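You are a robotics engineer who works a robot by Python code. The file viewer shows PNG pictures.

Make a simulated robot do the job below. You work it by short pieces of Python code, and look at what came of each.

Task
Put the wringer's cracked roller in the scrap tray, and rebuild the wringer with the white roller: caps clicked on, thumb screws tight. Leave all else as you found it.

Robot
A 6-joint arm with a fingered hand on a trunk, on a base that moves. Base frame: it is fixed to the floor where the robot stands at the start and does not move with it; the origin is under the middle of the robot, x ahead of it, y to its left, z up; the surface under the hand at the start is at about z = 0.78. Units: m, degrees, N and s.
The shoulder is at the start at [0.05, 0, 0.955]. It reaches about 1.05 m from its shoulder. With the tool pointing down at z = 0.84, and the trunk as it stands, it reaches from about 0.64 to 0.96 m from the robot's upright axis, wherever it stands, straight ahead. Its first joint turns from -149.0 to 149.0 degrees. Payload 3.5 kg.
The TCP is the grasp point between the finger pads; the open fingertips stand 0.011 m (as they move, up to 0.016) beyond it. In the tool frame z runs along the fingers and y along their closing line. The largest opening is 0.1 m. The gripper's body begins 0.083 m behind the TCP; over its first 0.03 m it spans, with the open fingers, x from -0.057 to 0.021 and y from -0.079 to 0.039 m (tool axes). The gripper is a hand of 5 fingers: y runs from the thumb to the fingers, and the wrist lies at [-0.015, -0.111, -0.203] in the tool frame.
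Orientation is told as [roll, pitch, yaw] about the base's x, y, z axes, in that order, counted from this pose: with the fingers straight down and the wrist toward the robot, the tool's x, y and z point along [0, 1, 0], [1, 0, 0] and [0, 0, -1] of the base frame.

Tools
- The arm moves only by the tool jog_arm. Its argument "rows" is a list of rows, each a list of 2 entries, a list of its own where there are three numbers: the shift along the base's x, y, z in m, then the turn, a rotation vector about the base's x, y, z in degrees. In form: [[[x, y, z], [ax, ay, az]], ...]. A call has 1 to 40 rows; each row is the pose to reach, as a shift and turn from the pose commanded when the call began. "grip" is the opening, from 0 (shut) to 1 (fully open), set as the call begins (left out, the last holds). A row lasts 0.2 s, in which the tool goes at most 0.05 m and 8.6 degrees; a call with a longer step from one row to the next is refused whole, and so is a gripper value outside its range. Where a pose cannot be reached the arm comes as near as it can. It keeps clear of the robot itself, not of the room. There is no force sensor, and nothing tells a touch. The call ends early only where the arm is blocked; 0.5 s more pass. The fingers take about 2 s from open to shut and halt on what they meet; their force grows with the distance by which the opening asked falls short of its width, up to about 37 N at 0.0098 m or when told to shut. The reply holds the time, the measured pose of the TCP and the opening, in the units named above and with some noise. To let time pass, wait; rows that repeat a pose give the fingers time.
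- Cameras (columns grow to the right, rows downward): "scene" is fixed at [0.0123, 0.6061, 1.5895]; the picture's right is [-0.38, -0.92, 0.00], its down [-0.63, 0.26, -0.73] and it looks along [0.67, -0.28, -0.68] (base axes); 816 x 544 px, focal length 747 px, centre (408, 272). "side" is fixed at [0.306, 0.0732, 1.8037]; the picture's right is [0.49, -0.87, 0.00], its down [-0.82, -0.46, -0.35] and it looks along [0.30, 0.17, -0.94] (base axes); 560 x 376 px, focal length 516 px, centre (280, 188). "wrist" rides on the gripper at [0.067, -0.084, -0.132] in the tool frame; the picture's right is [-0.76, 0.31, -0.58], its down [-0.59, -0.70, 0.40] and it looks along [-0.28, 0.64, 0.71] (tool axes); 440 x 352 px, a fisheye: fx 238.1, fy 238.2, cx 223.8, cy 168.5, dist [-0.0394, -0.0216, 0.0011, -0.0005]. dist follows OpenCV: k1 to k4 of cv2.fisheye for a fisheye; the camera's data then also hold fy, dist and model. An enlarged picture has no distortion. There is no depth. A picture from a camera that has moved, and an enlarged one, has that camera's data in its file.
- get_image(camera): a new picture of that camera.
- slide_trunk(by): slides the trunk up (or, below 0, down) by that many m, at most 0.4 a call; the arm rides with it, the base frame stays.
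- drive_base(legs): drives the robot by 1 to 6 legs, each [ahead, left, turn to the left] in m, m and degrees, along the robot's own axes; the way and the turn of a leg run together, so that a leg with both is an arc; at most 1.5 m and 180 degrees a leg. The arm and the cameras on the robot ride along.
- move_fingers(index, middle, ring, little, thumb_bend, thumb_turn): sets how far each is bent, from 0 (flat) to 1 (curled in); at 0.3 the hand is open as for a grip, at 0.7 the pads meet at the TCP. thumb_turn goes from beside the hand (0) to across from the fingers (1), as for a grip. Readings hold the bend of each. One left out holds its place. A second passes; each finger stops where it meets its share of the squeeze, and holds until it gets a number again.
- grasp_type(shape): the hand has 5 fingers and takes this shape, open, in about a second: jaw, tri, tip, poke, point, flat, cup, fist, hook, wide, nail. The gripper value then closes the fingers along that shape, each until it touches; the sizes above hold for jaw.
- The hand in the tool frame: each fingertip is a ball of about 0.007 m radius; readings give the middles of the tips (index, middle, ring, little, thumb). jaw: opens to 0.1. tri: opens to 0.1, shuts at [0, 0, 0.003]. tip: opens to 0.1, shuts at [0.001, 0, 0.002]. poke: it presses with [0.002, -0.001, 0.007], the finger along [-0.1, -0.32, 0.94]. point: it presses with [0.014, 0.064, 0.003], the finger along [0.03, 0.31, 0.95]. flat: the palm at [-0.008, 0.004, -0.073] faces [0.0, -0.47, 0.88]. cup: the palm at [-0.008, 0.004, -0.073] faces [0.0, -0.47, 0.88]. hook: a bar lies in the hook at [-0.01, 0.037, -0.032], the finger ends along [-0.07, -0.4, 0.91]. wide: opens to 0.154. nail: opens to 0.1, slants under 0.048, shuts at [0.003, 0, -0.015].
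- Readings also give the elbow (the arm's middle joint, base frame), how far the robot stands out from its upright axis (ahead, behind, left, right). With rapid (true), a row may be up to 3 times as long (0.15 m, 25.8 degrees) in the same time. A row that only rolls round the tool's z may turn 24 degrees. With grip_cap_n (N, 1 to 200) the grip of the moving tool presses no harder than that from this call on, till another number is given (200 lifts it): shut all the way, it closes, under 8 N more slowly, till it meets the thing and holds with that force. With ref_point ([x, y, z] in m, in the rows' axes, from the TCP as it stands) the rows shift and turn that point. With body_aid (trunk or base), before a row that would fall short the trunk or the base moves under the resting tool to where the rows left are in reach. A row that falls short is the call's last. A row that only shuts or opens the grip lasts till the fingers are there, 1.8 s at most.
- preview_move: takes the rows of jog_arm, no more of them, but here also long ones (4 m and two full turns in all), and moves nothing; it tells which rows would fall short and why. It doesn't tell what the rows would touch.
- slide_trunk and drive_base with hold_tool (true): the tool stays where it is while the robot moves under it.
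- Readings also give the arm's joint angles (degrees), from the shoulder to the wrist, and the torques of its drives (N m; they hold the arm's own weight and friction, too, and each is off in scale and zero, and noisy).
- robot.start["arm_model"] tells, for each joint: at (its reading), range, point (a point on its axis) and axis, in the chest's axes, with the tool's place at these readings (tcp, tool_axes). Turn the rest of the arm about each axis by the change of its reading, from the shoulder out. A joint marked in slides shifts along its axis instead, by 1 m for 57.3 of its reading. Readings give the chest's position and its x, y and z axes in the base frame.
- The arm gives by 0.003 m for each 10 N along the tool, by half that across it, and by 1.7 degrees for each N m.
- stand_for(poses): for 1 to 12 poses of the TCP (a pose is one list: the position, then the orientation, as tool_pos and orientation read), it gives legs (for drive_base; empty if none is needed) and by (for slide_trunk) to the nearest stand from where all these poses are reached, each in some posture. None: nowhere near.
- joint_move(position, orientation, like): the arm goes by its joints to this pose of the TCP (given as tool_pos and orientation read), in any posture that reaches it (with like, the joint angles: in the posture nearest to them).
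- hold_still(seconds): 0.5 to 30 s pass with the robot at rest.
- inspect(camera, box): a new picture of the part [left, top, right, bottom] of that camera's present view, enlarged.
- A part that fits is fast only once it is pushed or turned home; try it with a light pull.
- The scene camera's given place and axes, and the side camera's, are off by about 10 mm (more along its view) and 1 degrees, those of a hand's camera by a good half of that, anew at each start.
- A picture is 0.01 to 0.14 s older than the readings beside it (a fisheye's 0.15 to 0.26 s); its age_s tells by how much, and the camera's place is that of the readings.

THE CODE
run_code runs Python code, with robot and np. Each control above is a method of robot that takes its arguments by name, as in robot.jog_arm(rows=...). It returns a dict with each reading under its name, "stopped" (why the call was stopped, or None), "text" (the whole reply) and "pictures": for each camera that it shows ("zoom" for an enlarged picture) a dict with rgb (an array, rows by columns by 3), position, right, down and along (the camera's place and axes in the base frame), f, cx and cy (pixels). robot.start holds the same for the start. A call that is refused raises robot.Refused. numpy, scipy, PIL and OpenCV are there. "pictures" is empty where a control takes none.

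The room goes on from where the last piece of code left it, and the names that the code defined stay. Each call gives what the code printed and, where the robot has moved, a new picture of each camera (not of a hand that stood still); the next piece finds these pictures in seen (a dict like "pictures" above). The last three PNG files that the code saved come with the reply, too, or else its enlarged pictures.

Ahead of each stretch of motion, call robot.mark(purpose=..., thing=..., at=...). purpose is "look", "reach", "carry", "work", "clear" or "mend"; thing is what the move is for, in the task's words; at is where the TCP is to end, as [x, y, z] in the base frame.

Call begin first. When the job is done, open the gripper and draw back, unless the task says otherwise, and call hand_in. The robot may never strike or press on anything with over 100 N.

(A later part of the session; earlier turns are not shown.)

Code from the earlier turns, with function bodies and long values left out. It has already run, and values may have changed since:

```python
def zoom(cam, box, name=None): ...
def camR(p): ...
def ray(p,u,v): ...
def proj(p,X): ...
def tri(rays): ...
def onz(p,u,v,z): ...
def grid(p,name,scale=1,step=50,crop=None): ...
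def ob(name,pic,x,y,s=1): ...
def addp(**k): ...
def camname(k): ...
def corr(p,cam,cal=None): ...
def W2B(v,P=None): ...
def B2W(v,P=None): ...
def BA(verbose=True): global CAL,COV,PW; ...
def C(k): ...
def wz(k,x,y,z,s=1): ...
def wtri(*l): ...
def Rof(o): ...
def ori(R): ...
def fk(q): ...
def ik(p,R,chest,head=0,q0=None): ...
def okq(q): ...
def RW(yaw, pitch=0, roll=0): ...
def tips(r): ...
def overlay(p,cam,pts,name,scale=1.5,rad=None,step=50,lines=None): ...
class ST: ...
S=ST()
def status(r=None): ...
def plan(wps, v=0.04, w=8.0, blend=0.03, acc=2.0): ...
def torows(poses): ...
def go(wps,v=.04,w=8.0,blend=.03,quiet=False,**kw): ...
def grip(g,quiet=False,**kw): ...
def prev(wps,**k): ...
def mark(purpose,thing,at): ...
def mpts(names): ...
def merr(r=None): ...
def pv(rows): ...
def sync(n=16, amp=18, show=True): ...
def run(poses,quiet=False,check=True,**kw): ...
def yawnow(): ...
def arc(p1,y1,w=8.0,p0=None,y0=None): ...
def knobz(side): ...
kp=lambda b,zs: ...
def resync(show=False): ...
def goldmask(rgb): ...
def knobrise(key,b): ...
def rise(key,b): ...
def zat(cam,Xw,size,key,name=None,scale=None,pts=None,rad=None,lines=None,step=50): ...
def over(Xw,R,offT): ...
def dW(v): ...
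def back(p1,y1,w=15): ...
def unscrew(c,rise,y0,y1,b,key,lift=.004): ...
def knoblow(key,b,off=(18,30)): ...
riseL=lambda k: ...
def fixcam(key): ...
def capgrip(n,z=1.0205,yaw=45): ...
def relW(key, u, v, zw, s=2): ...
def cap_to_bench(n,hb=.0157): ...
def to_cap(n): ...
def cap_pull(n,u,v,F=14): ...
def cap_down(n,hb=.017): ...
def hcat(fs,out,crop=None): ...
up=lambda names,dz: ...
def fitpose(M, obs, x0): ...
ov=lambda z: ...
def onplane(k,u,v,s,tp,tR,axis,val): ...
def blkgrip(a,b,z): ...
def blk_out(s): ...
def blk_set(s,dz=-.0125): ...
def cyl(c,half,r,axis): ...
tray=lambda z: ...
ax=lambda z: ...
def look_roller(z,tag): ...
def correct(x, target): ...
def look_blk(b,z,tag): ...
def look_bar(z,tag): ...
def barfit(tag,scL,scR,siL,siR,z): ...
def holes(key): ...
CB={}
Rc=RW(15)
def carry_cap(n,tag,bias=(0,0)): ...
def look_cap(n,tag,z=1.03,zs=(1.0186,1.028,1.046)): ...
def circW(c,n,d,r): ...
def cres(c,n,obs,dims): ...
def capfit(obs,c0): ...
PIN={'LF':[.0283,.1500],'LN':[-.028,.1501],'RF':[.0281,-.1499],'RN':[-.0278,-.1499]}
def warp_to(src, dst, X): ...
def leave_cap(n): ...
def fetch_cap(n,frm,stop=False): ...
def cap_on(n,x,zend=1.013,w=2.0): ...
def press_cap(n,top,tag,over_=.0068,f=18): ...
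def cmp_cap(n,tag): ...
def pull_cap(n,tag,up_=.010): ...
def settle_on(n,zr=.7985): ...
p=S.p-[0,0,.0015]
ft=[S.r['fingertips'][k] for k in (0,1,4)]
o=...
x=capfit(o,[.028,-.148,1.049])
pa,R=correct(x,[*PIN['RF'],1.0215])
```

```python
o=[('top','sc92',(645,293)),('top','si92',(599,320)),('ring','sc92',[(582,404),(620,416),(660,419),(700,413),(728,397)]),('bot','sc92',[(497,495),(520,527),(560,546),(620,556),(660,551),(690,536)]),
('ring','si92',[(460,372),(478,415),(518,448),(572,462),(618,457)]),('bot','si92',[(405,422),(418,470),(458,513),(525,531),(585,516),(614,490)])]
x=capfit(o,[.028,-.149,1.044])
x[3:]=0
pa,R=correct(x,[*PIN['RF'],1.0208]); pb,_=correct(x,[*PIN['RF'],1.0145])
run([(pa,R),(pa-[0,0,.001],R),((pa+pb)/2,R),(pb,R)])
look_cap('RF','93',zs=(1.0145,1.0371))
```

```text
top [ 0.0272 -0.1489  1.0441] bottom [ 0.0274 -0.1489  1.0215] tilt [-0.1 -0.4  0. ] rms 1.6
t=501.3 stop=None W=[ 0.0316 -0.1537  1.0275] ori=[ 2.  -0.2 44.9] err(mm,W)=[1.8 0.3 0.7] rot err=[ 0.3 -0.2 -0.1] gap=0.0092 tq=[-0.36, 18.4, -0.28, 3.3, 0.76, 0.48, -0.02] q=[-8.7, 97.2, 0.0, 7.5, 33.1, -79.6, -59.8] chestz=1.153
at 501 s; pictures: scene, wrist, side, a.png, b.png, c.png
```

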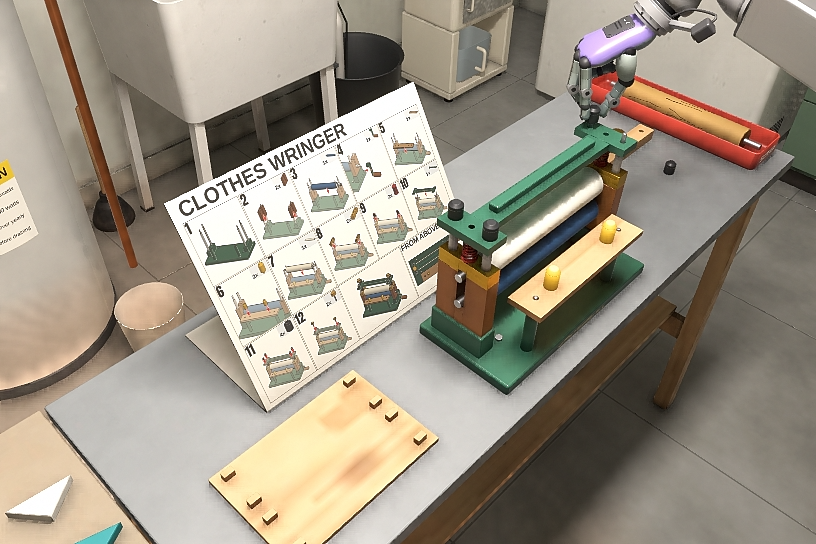

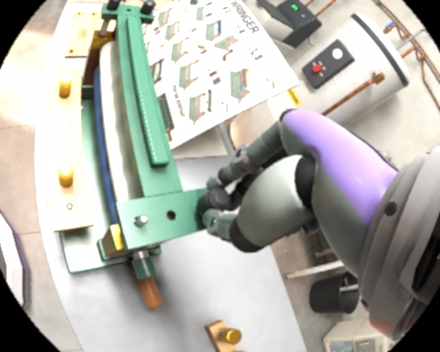

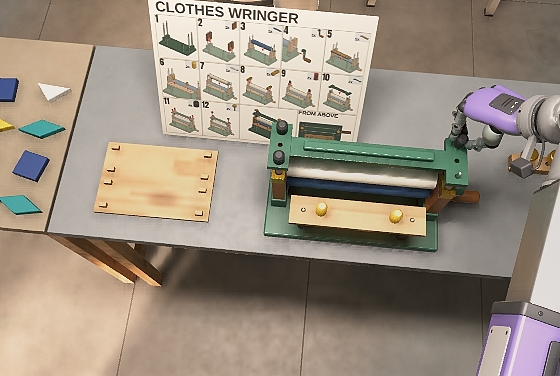

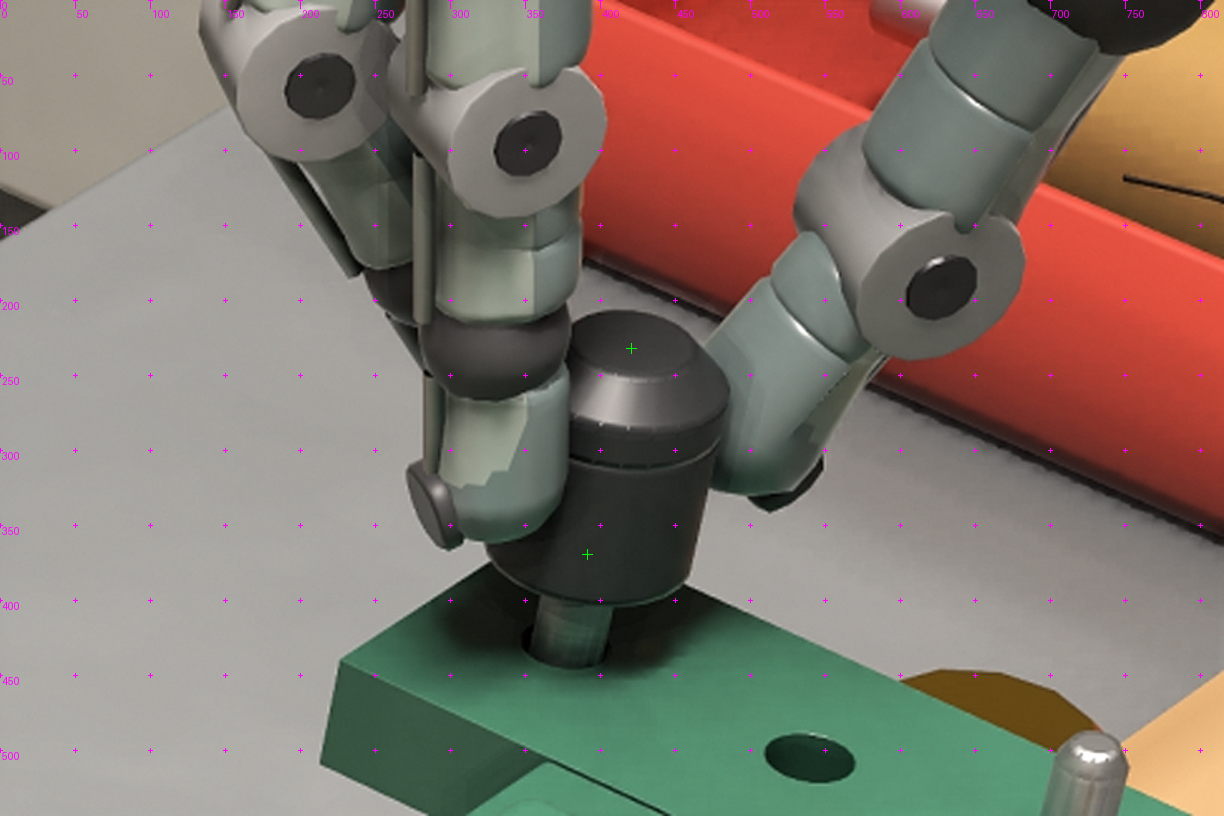

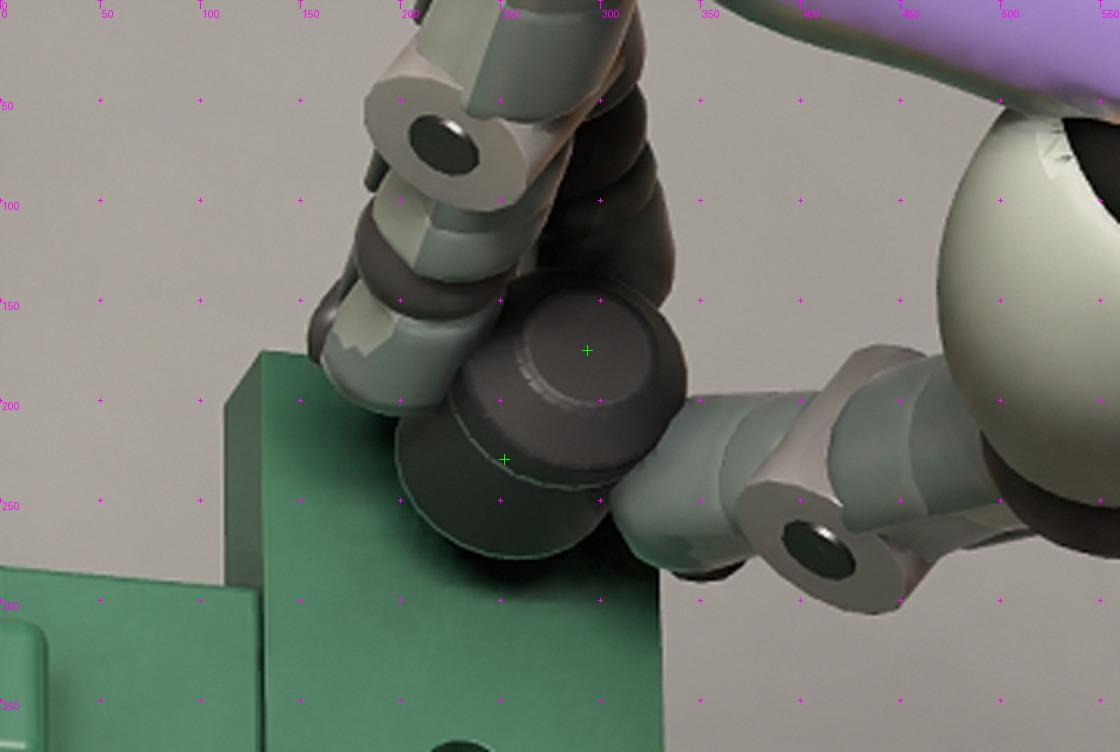

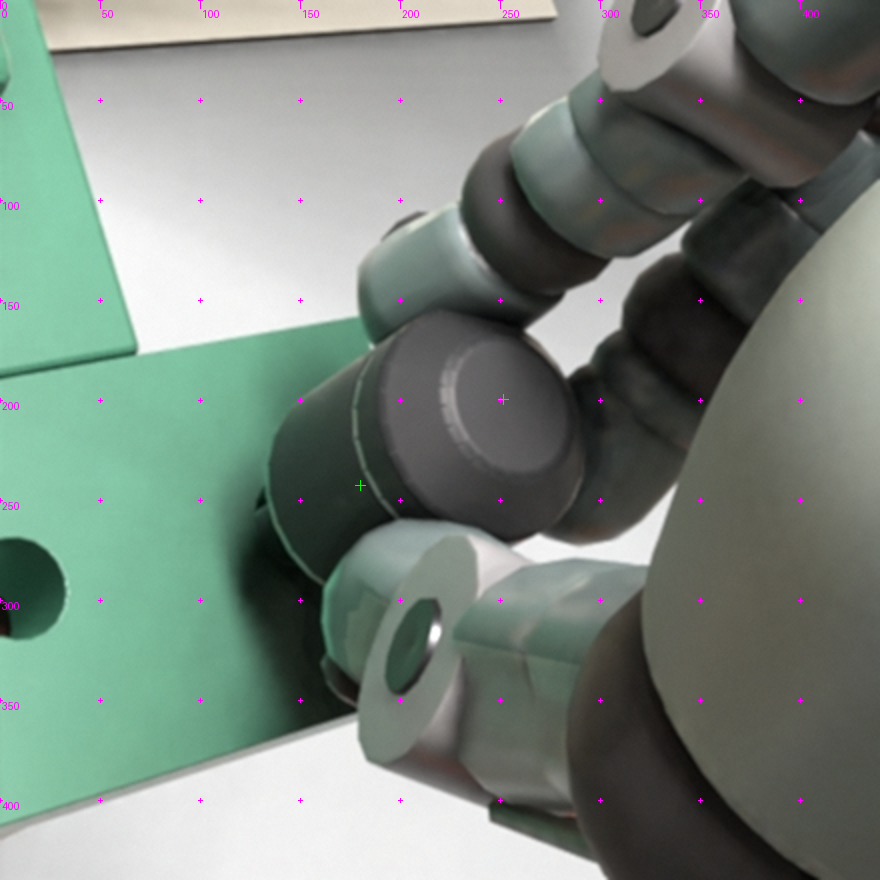

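```python
press_cap('RF',1.0375,'94')
import shutil; shutil.copy('a.png','b.png')
if S.r['joint torques'][1]<12: pull_cap('RF','95')
```

```text
t=502.9 stop=None W=[ 0.0304 -0.1541  1.0174] ori=[ 2.  -0.5 44.7] err(mm,W)=[ 0.7 -0.1  6.3] rot err=[ 0.6 -0.3 -0.3] gap=0.0066 tq=[0.06, 8.95, -0.01, -0.56, -1.17, -0.24, -0.11] q=[-8.6, 96.1, 0.0, 7.4, 33.4, -78.6, -60.5] chestz=1.1533
[[0.0092, 0.0145, 0.0042], [-0.0085, 0.0052, 0.0029], [-0.0003, -0.012, 0.0033]]
t=504.3 stop=None W=[ 0.0305 -0.1557  1.0191] ori=[ 2.1  0.  44.9] err(mm,W)=[ 0.8 -1.7 -2. ] rot err=[ 0.1 -0.1 -0.1] gap=0.0079 tq=[1.45, 21.83, 0.44, 3.56, 0.61, 0.8, 0.02] q=[-8.6, 96.5, 0.0, 7.4, 33.1, -79.2, -60.4] chestz=1.1534
[[0.0102, 0.0161, 0.0036], [-0.009, 0.0089, 0.0042], [0.0, -0.013, 0.0031]]
at 504 s; pictures: scene, wrist, side, b.png, a.png
```

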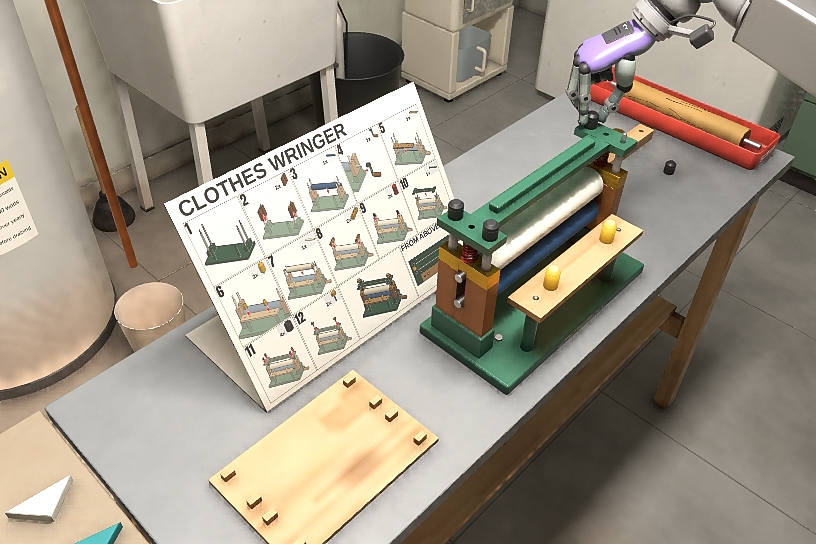

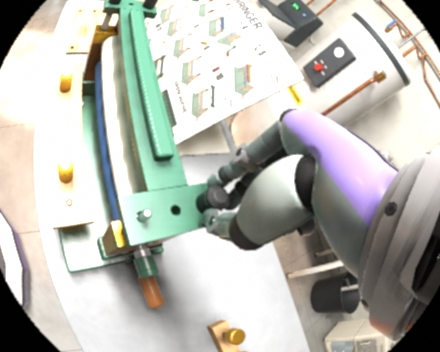

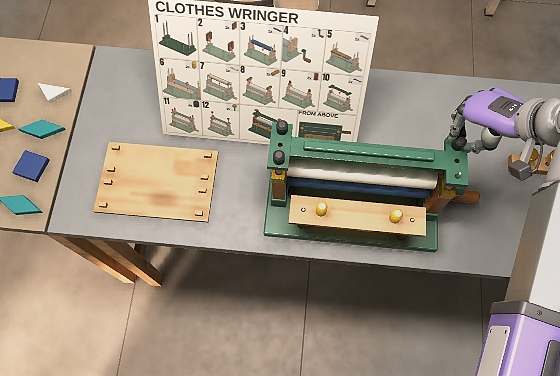

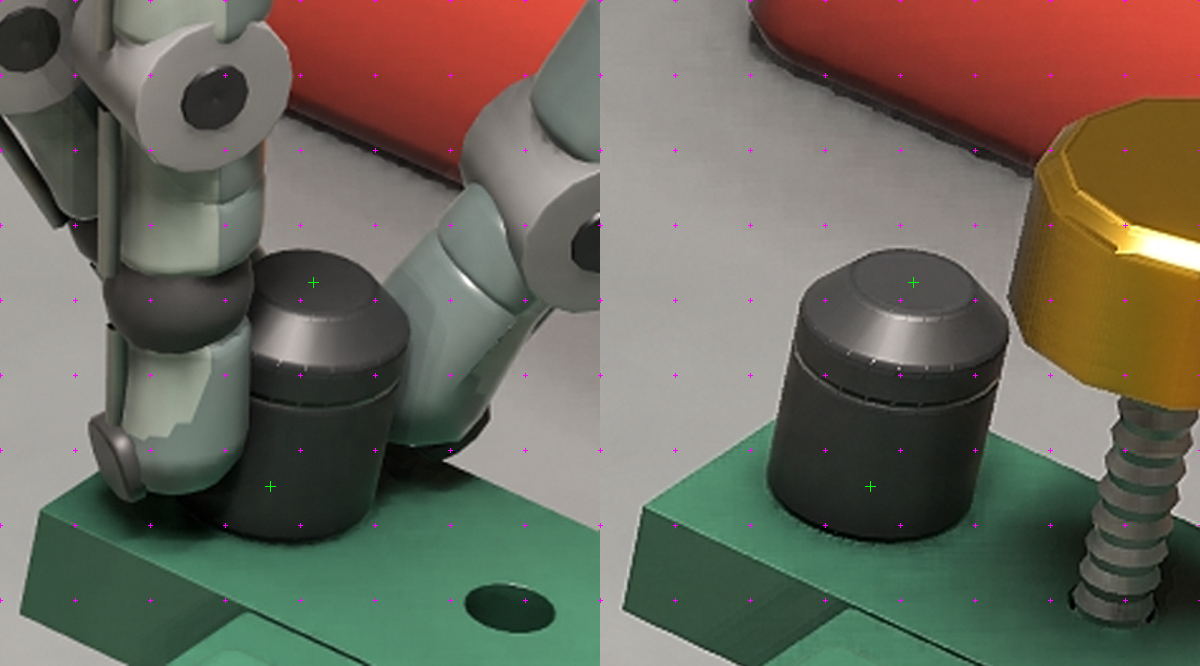

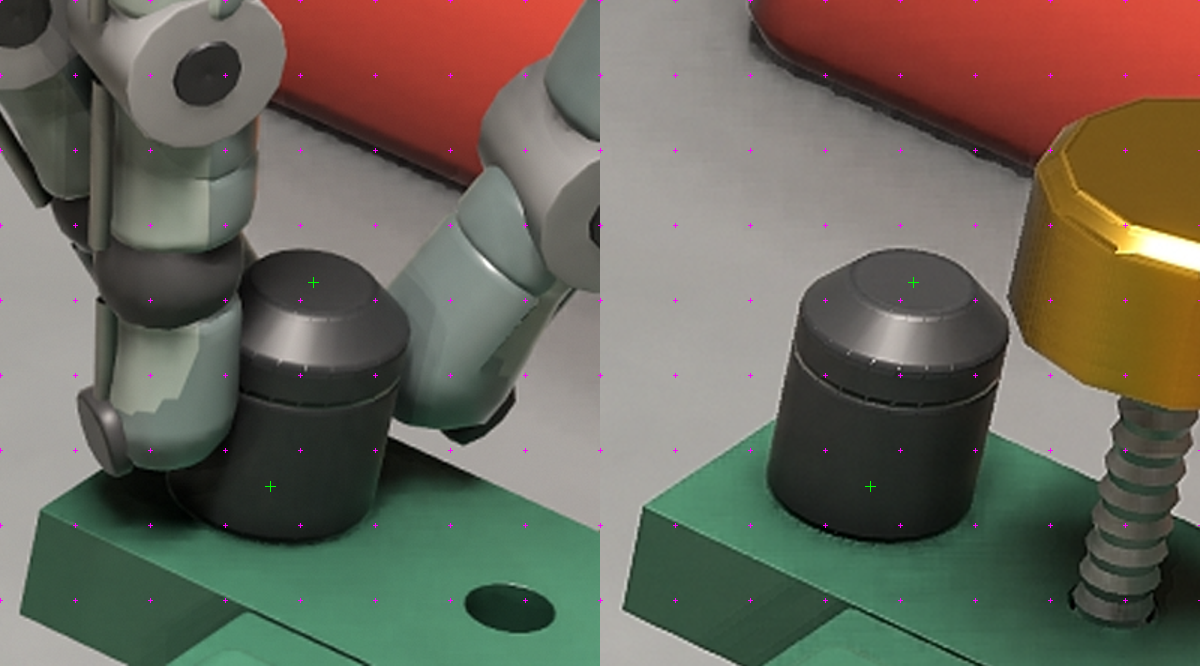

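```python
leave_cap('RF')
CB['RN']=CB['RN']+[0,.001,0]
fetch_cap('RN','RF',stop=True)
CB['RN']=CB['RN']-[0,.001,0]
zat('scene',CB['RN']+[0,0,.008],100,'scC96','a.png',pts=list(tips(S.r)))
zat('wrist',CB['RN']+[0,0,.005],100,'wC96','c.png',pts=list(tips(S.r))+[W2B(CB['RN'])])
```

```text
t=509.5 stop=None W=[ 0.0085 -0.4535  0.8226] ori=[-0.1  0.  15. ] err(mm,W)=[ 1.2 -0.1  3.3] rot err=[-0.1 -0.1  0. ] gap=0.0424 tq=[-0.93, 19.66, -0.04, -5.17, 0.53, 0.36, 0.12] q=[14.0, 79.0, 0.0, 11.0, 33.6, -59.1, -65.0] chestz=1.1537
at 510 s; pictures: scene, wrist, side, a.png, c.png
```

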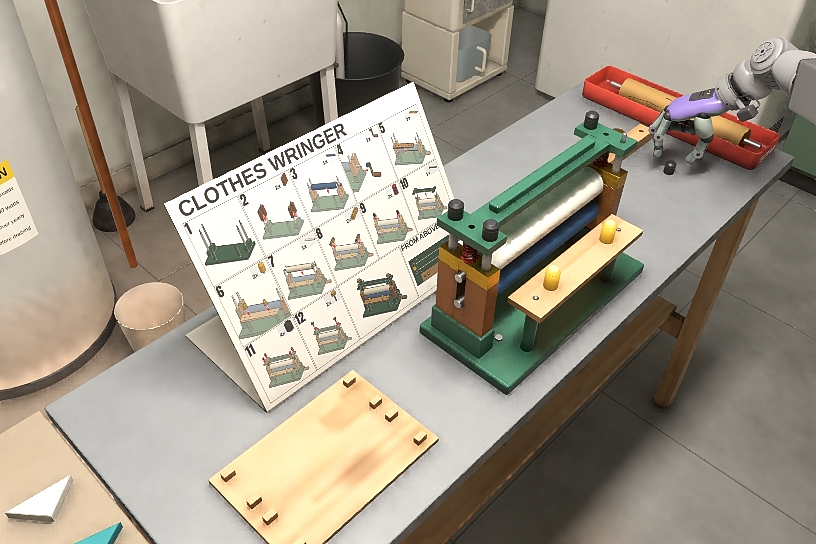

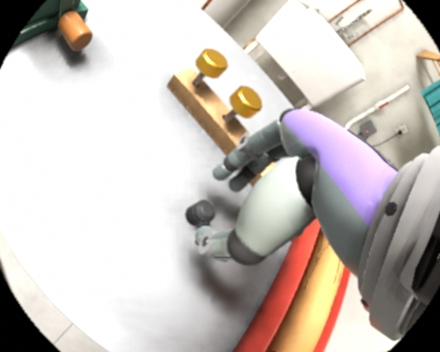

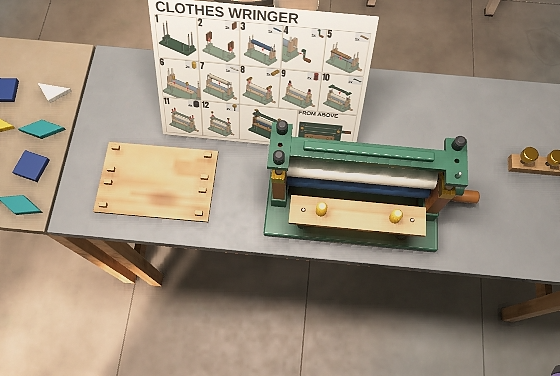

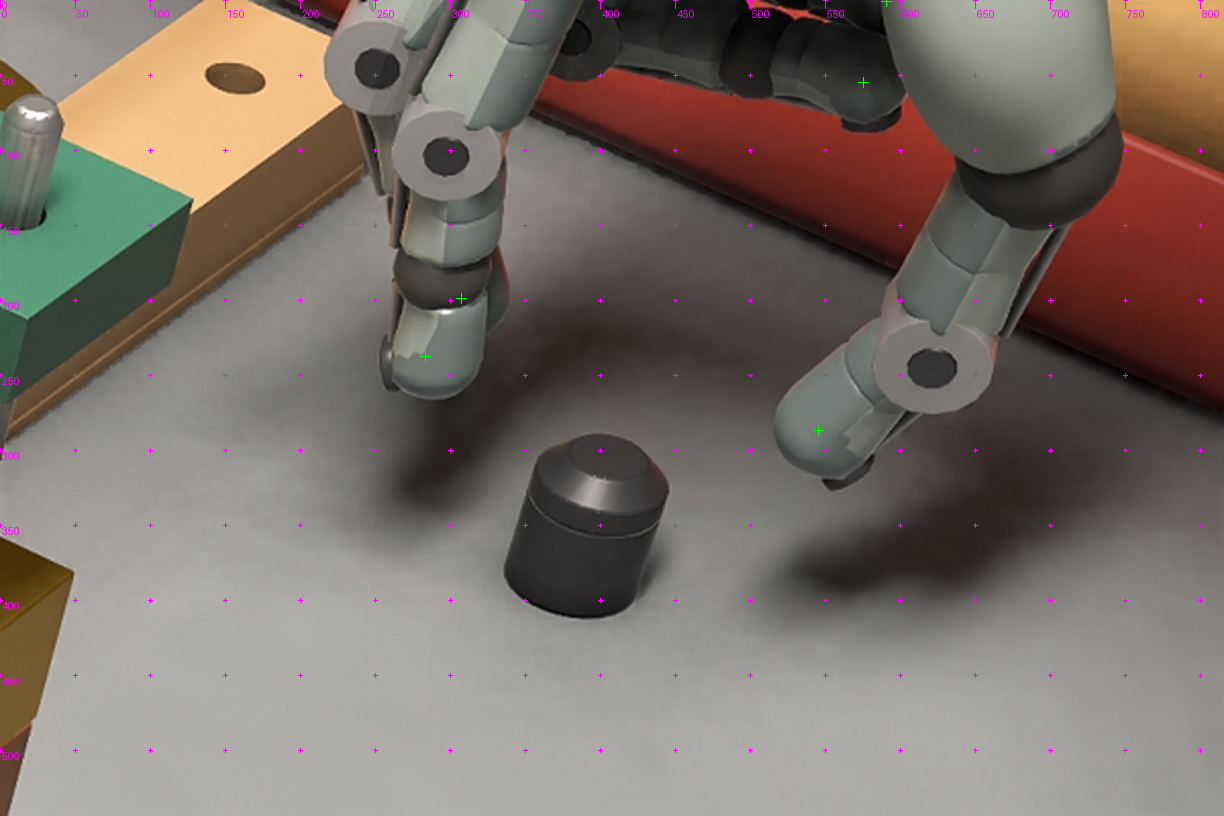

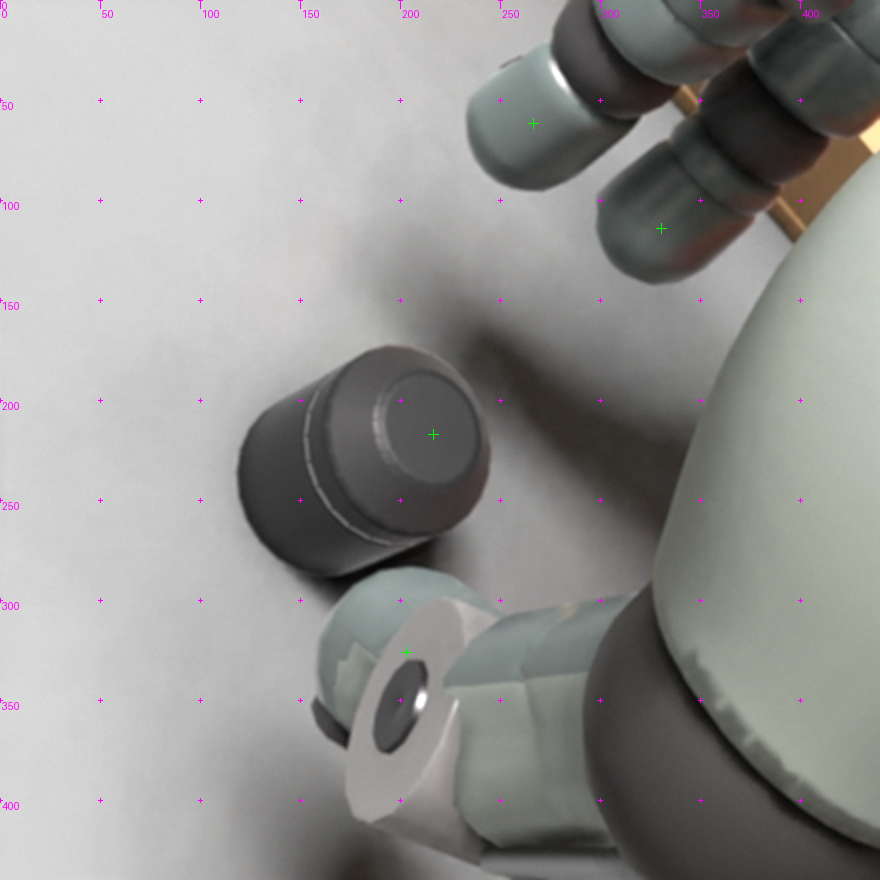

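```python
rel=relW('wC96',432,426,.8046); print(rel, Rc.T@dW(rel))
want=Rc@np.array([-.0008,.0015,0]); d=dW(rel*[1,1,0])-want; print(d)
p=S.p+d*.8+[0,0,-.0235]
go([(p,Rc,.012)])
zat('wrist',CB['RN']+[0,0,-.005],90,'wC97')
run([(p,Rc)]*4,grip=0,grip_cap_n=12)
ft=[S.r['fingertips'][k] for k in (0,1,4)]; print(ft)
if .008<S.r['finger_gap']<.019: carry_cap('RN','98',bias=(0,-.0005))
print([S.r['fingertips'][k] for k in (0,1,4)])
```

```text
[ 0.0007  0.0001 -0.0171] [-0.0001  0.0007  0.0171]
[-0.001  0.    -0.   ]
t=510.5 stop=None W=[ 0.0094 -0.454   0.7964] ori=[ 0.   0.1 15. ] err(mm,W)=[ 2.9 -0.9  0.6] rot err=[-0.1  0.1  0. ] gap=0.0424 tq=[0.19, 20.35, 0.13, -6.28, 0.6, 0.4, 0.09] q=[13.9, 77.0, 0.0, 11.3, 34.3, -57.4, -66.2] chestz=1.1537
t=512.8 stop=None W=[ 0.0092 -0.4539  0.7968] ori=[-0.1  0.1 15. ] err(mm,W)=[ 2.7 -0.8  1. ] rot err=[-0.1  0.   0. ] gap=0.0107 tq=[-0.61, 20.33, 0.25, -6.57, 0.55, 0.37, 0.05] q=[13.9, 77.0, 0.0, 11.3, 34.3, -57.4, -66.2] chestz=1.1537
[[0.0092, 0.0094, 0.0032], [-0.0089, 0.011, 0.0034], [-0.0005, -0.0167, 0.0026]]
t=516.9 stop=None W=[-0.0303 -0.1494  1.0409] ori=[ 0.2 -0.1 45. ] err(mm,W)=[-1.6  2.   0.9] rot err=[0.2 0.1 0. ] gap=0.0099 tq=[-0.01, 16.8, 0.88, 3.64, 0.72, 0.33, 0.11] q=[-7.9, 99.5, 0.0, 4.0, 32.2, -80.9, -60.4] chestz=1.1538
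[[0.0082, 0.0095, 0.0029], [-0.0099, 0.0115, 0.0037], [-0.001, -0.0166, 0.0032]]
at 517 s; pictures: scene, wrist, side, a.png, b.png, c.png
```

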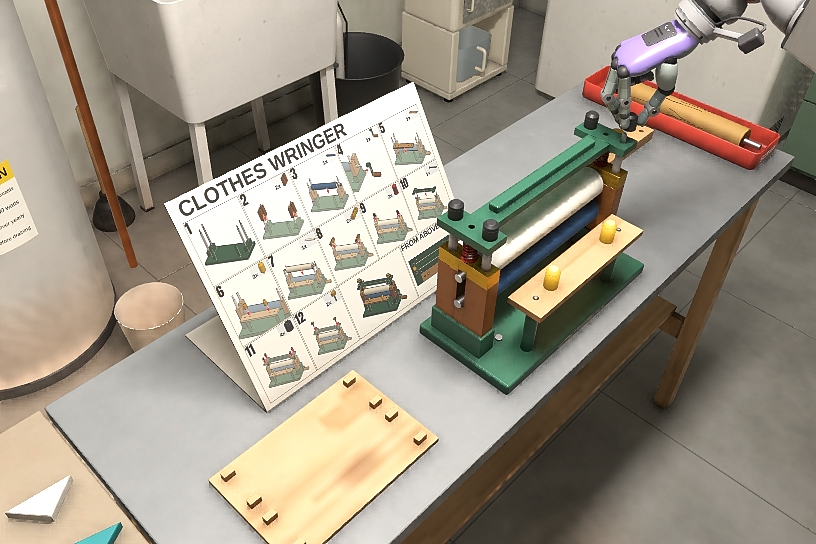

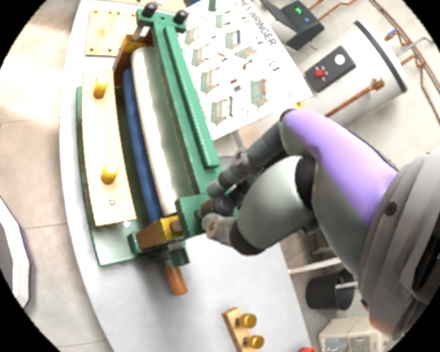

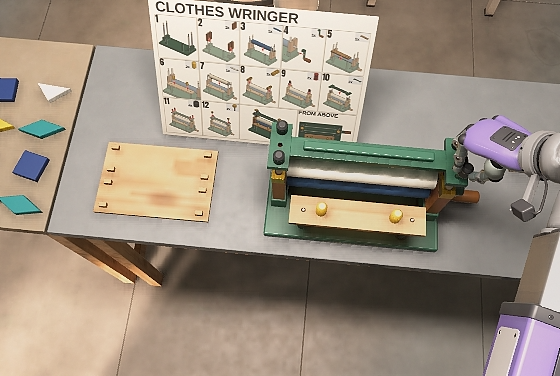

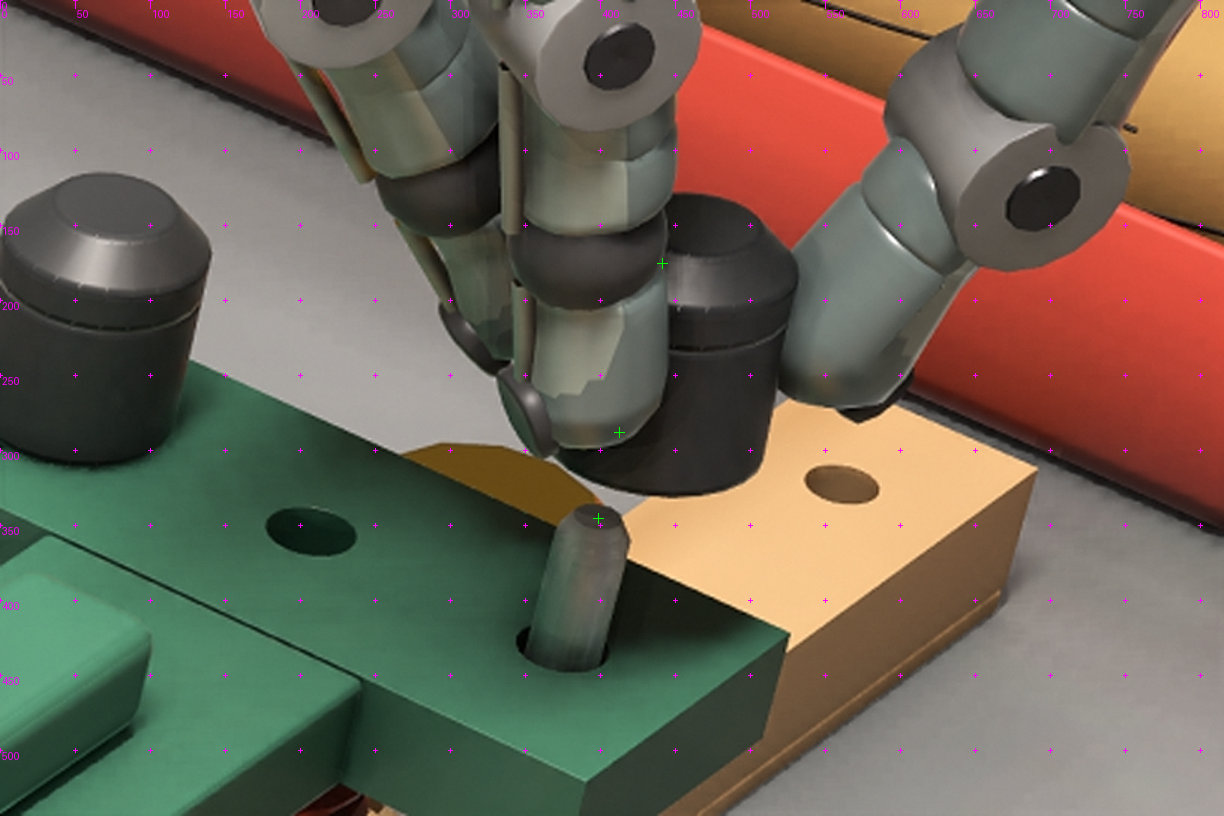

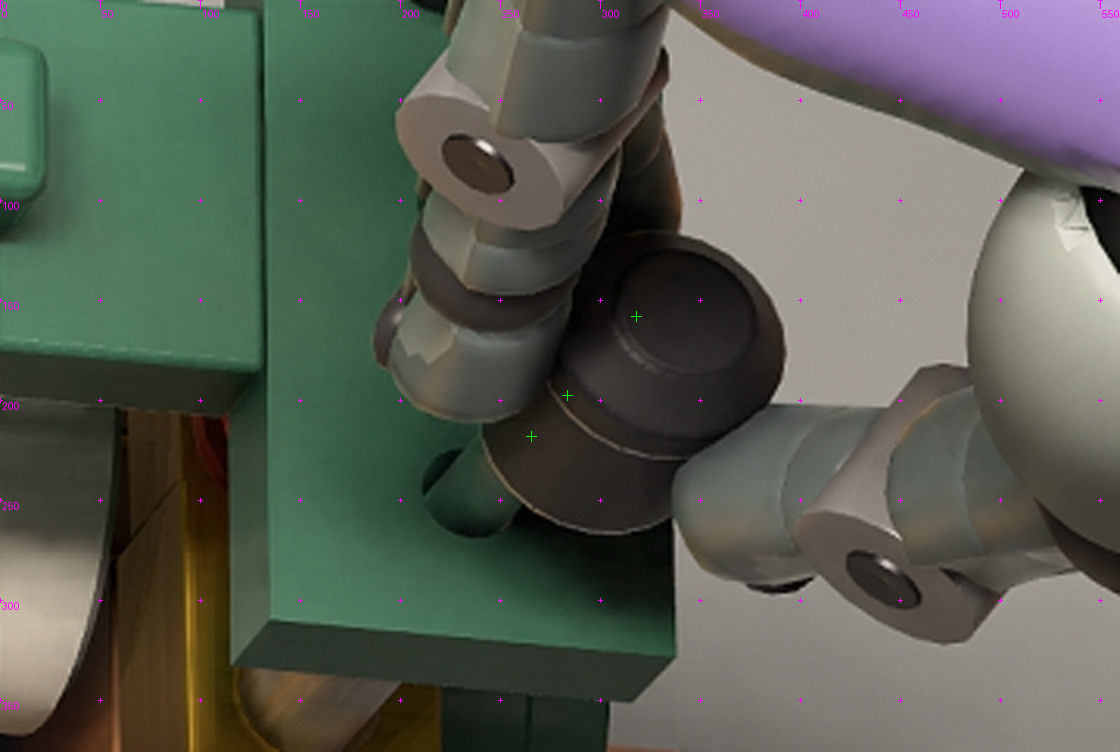

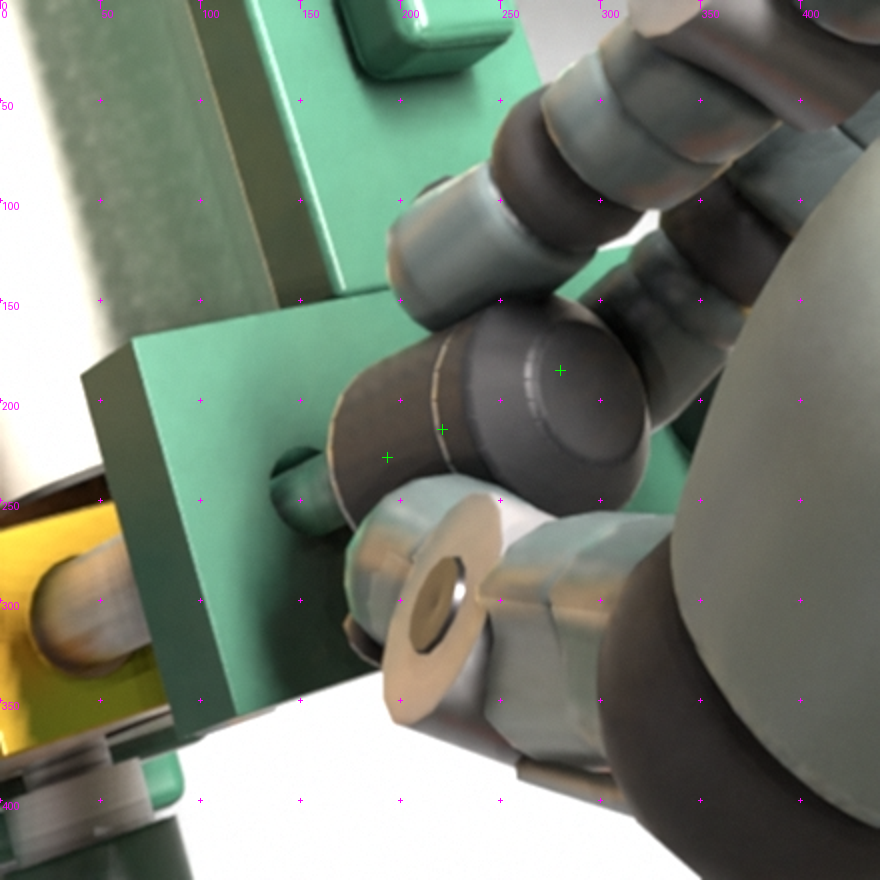

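```python
o=[('top','sc98',(697,224)),('top','si98',(691,309)),('ring','sc98',[(670,349),(700,350),(740,346),(770,337),(783,328)]),('bot','sc98',[(555,455),(580,476),(620,490),(675,497),(720,492),(750,478)]),
('ring','si98',[(551,385),(580,424),(620,449),(670,458)]),('bot','si98',[(483,435),(497,475),(535,512),(600,533),(660,522)])]
x=capfit(o,[-.03,-.152,1.05])
ow=[('top','w98',(586,391)),('ring','w98',[(447,338),(434,385),(438,430),(452,470)]),('bot','w98',[(345,392),(329,440),(335,490),(353,528)])]
x2=capfit(o+ow,[-.03,-.152,1.05])
pa,R=correct((x+x2)/2,[*PIN['RN'],1.0215])
go([(pa,R,.003)],w=2.0)
look_cap('RN','99',zs=(1.0215,1.0441))
```

```text
top [-0.0286 -0.1537  1.049 ] bottom [-0.0305 -0.1528  1.0265] tilt [ 2.2  4.9 -0. ] rms 2.3
top [-0.0287 -0.1534  1.0492] bottom [-0.0305 -0.1528  1.0267] tilt [ 1.7  4.7 -0. ] rms 2.6
t=518.1 stop=None W=[-0.0265 -0.1484  1.0347] ori=[-4.5 -1.9 45.1] err(mm,W)=[ 0.6 -0.4 -0.2] rot err=[0.  0.3 0.1] gap=0.0099 tq=[-0.5, 15.75, 0.4, 4.09, 0.69, 0.62, 0.11] q=[-8.4, 98.9, 0.0, 3.0, 32.0, -75.9, -63.1] chestz=1.1538
at 518 s; pictures: scene, wrist, side, a.png, b.png, c.png
```

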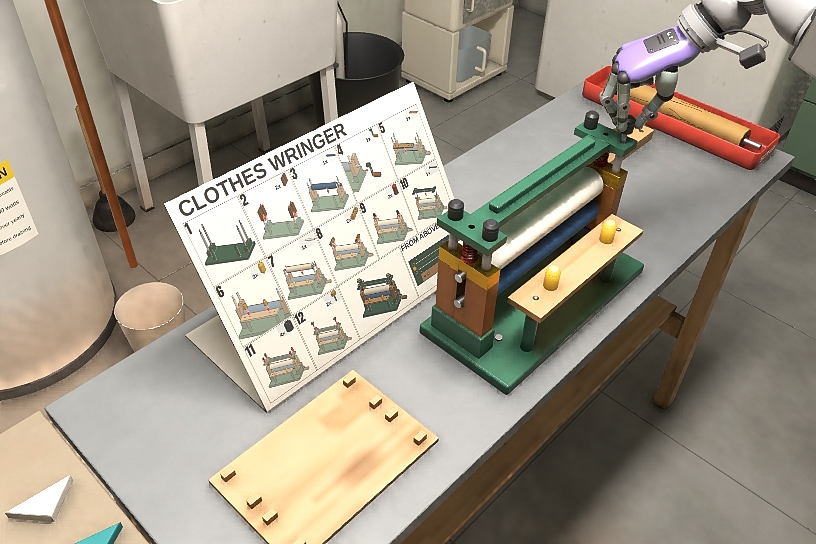

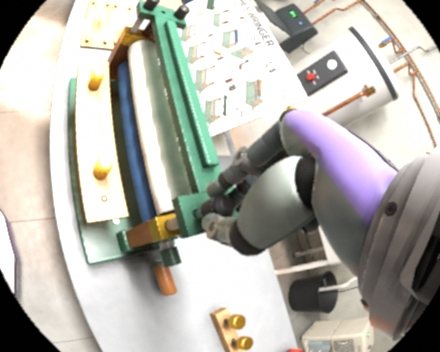

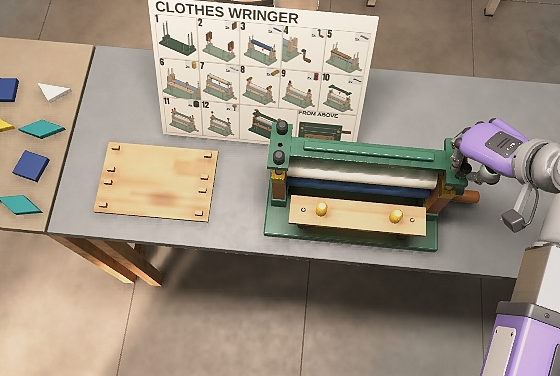

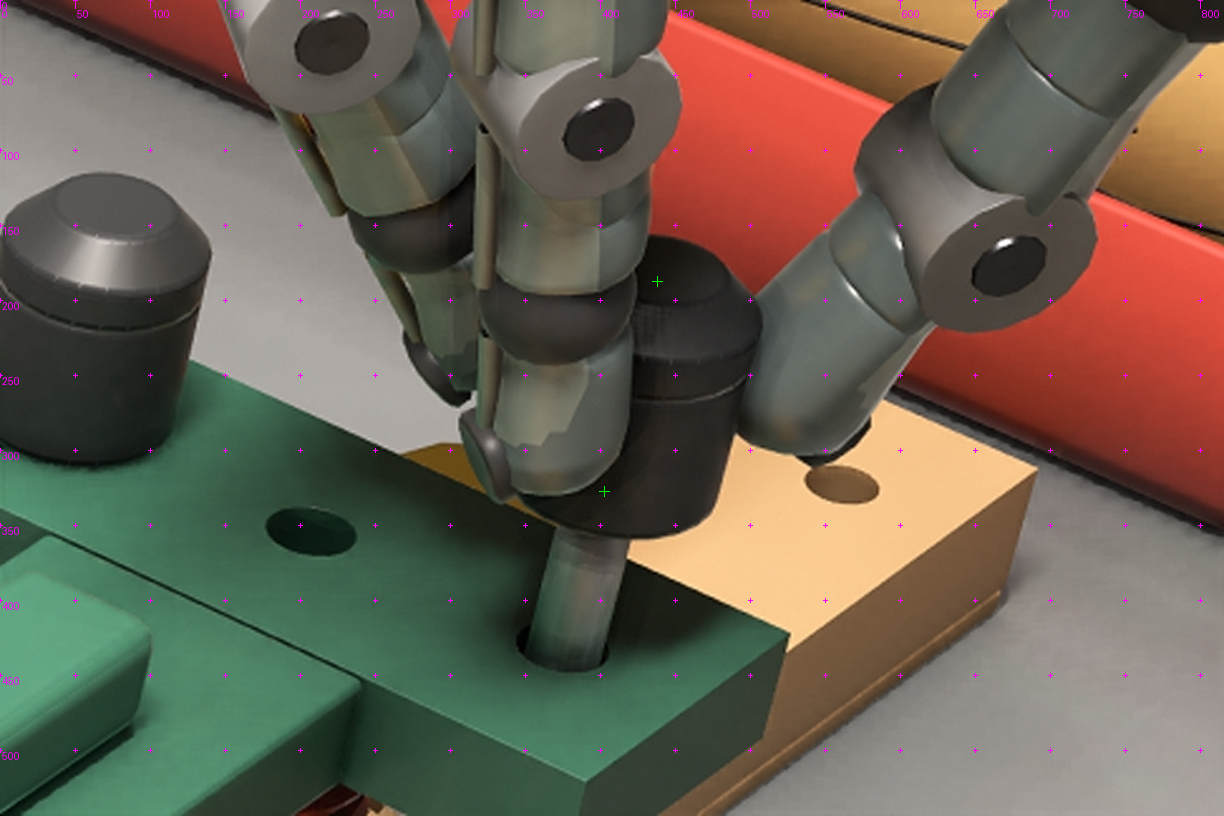

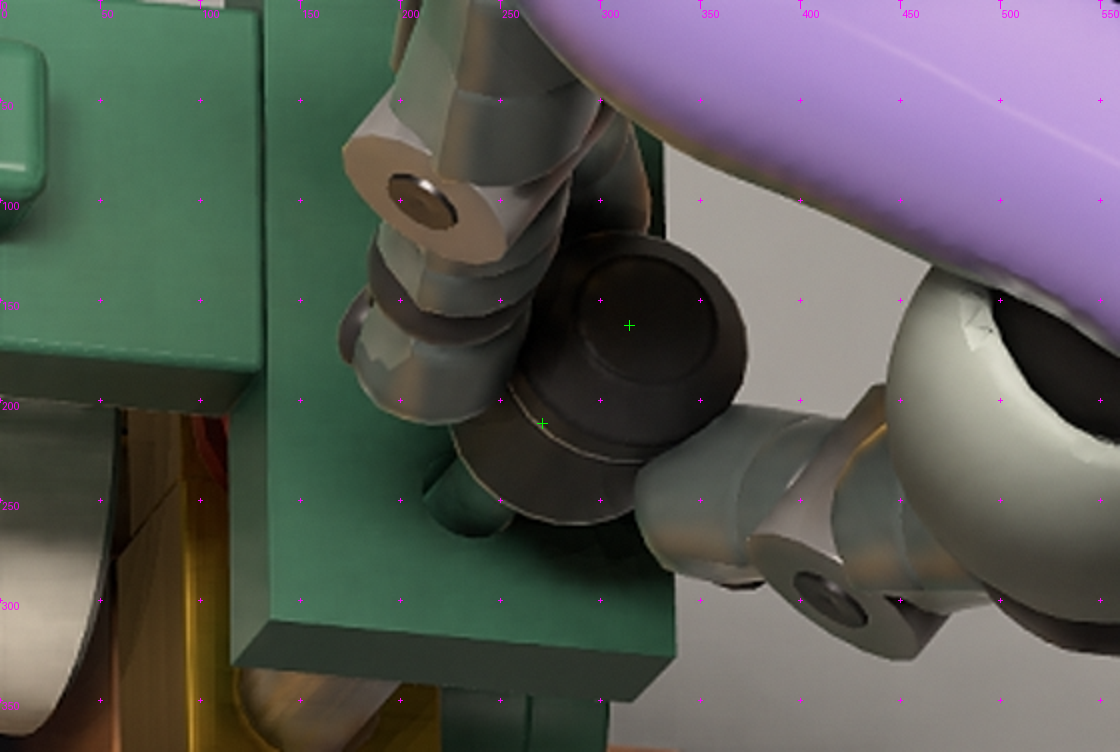

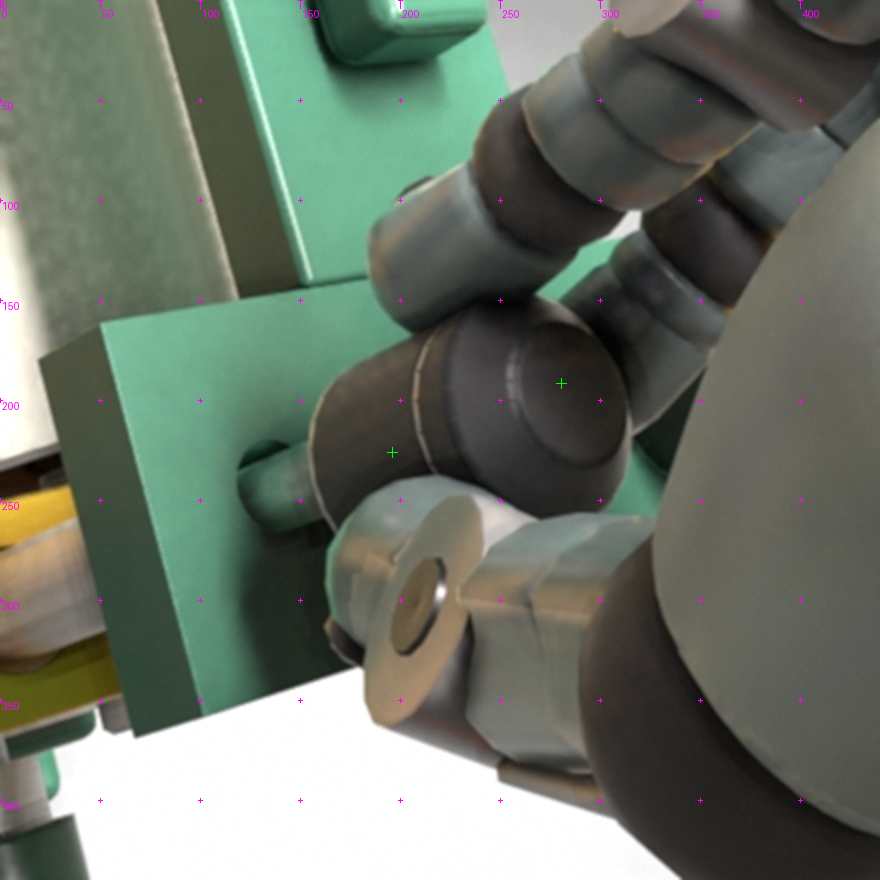

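```python
o=[('top','sc99',(668,271)),('top','si99',(648,319)),('ring','sc99',[(632,399),(665,401),(700,397),(730,389),(748,377)]),('bot','sc99',[(524,500),(548,520),(585,534),(640,539),(675,534),(705,518)]),
('ring','si99',[(512,385),(540,425),(580,452),(635,461)]),('bot','si99',[(451,428),(465,466),(503,504),(570,524),(630,513)])]
x=capfit(o,[-.028,-.151,1.044])
x[3:]=0
pa,R=correct(x,[*PIN['RN'],1.0208]); pb,_=correct(x,[*PIN['RN'],1.0145])
run([(pa,R),(pa-[0,0,.001],R),((pa+pb)/2,R),(pb,R)])
look_cap('RN','100',zs=(1.0145,1.0371))
```

```text
top [-0.0277 -0.1517  1.0445] bottom [-0.0276 -0.1518  1.022 ] tilt [-0.2 -0.3  0. ] rms 2.1
t=519.3 stop=None W=[-0.0283 -0.147   1.027 ] ori=[-4.5 -1.9 45.1] err(mm,W)=[-1.  -0.8 -0.5] rot err=[0.  0.3 0.1] gap=0.0099 tq=[-0.31, 16.04, 0.23, 3.09, 0.66, 0.52, 0.02] q=[-8.6, 98.1, 0.0, 2.9, 32.0, -75.1, -63.3] chestz=1.1538
at 519 s; pictures: scene, wrist, side, a.png, b.png, c.png
```

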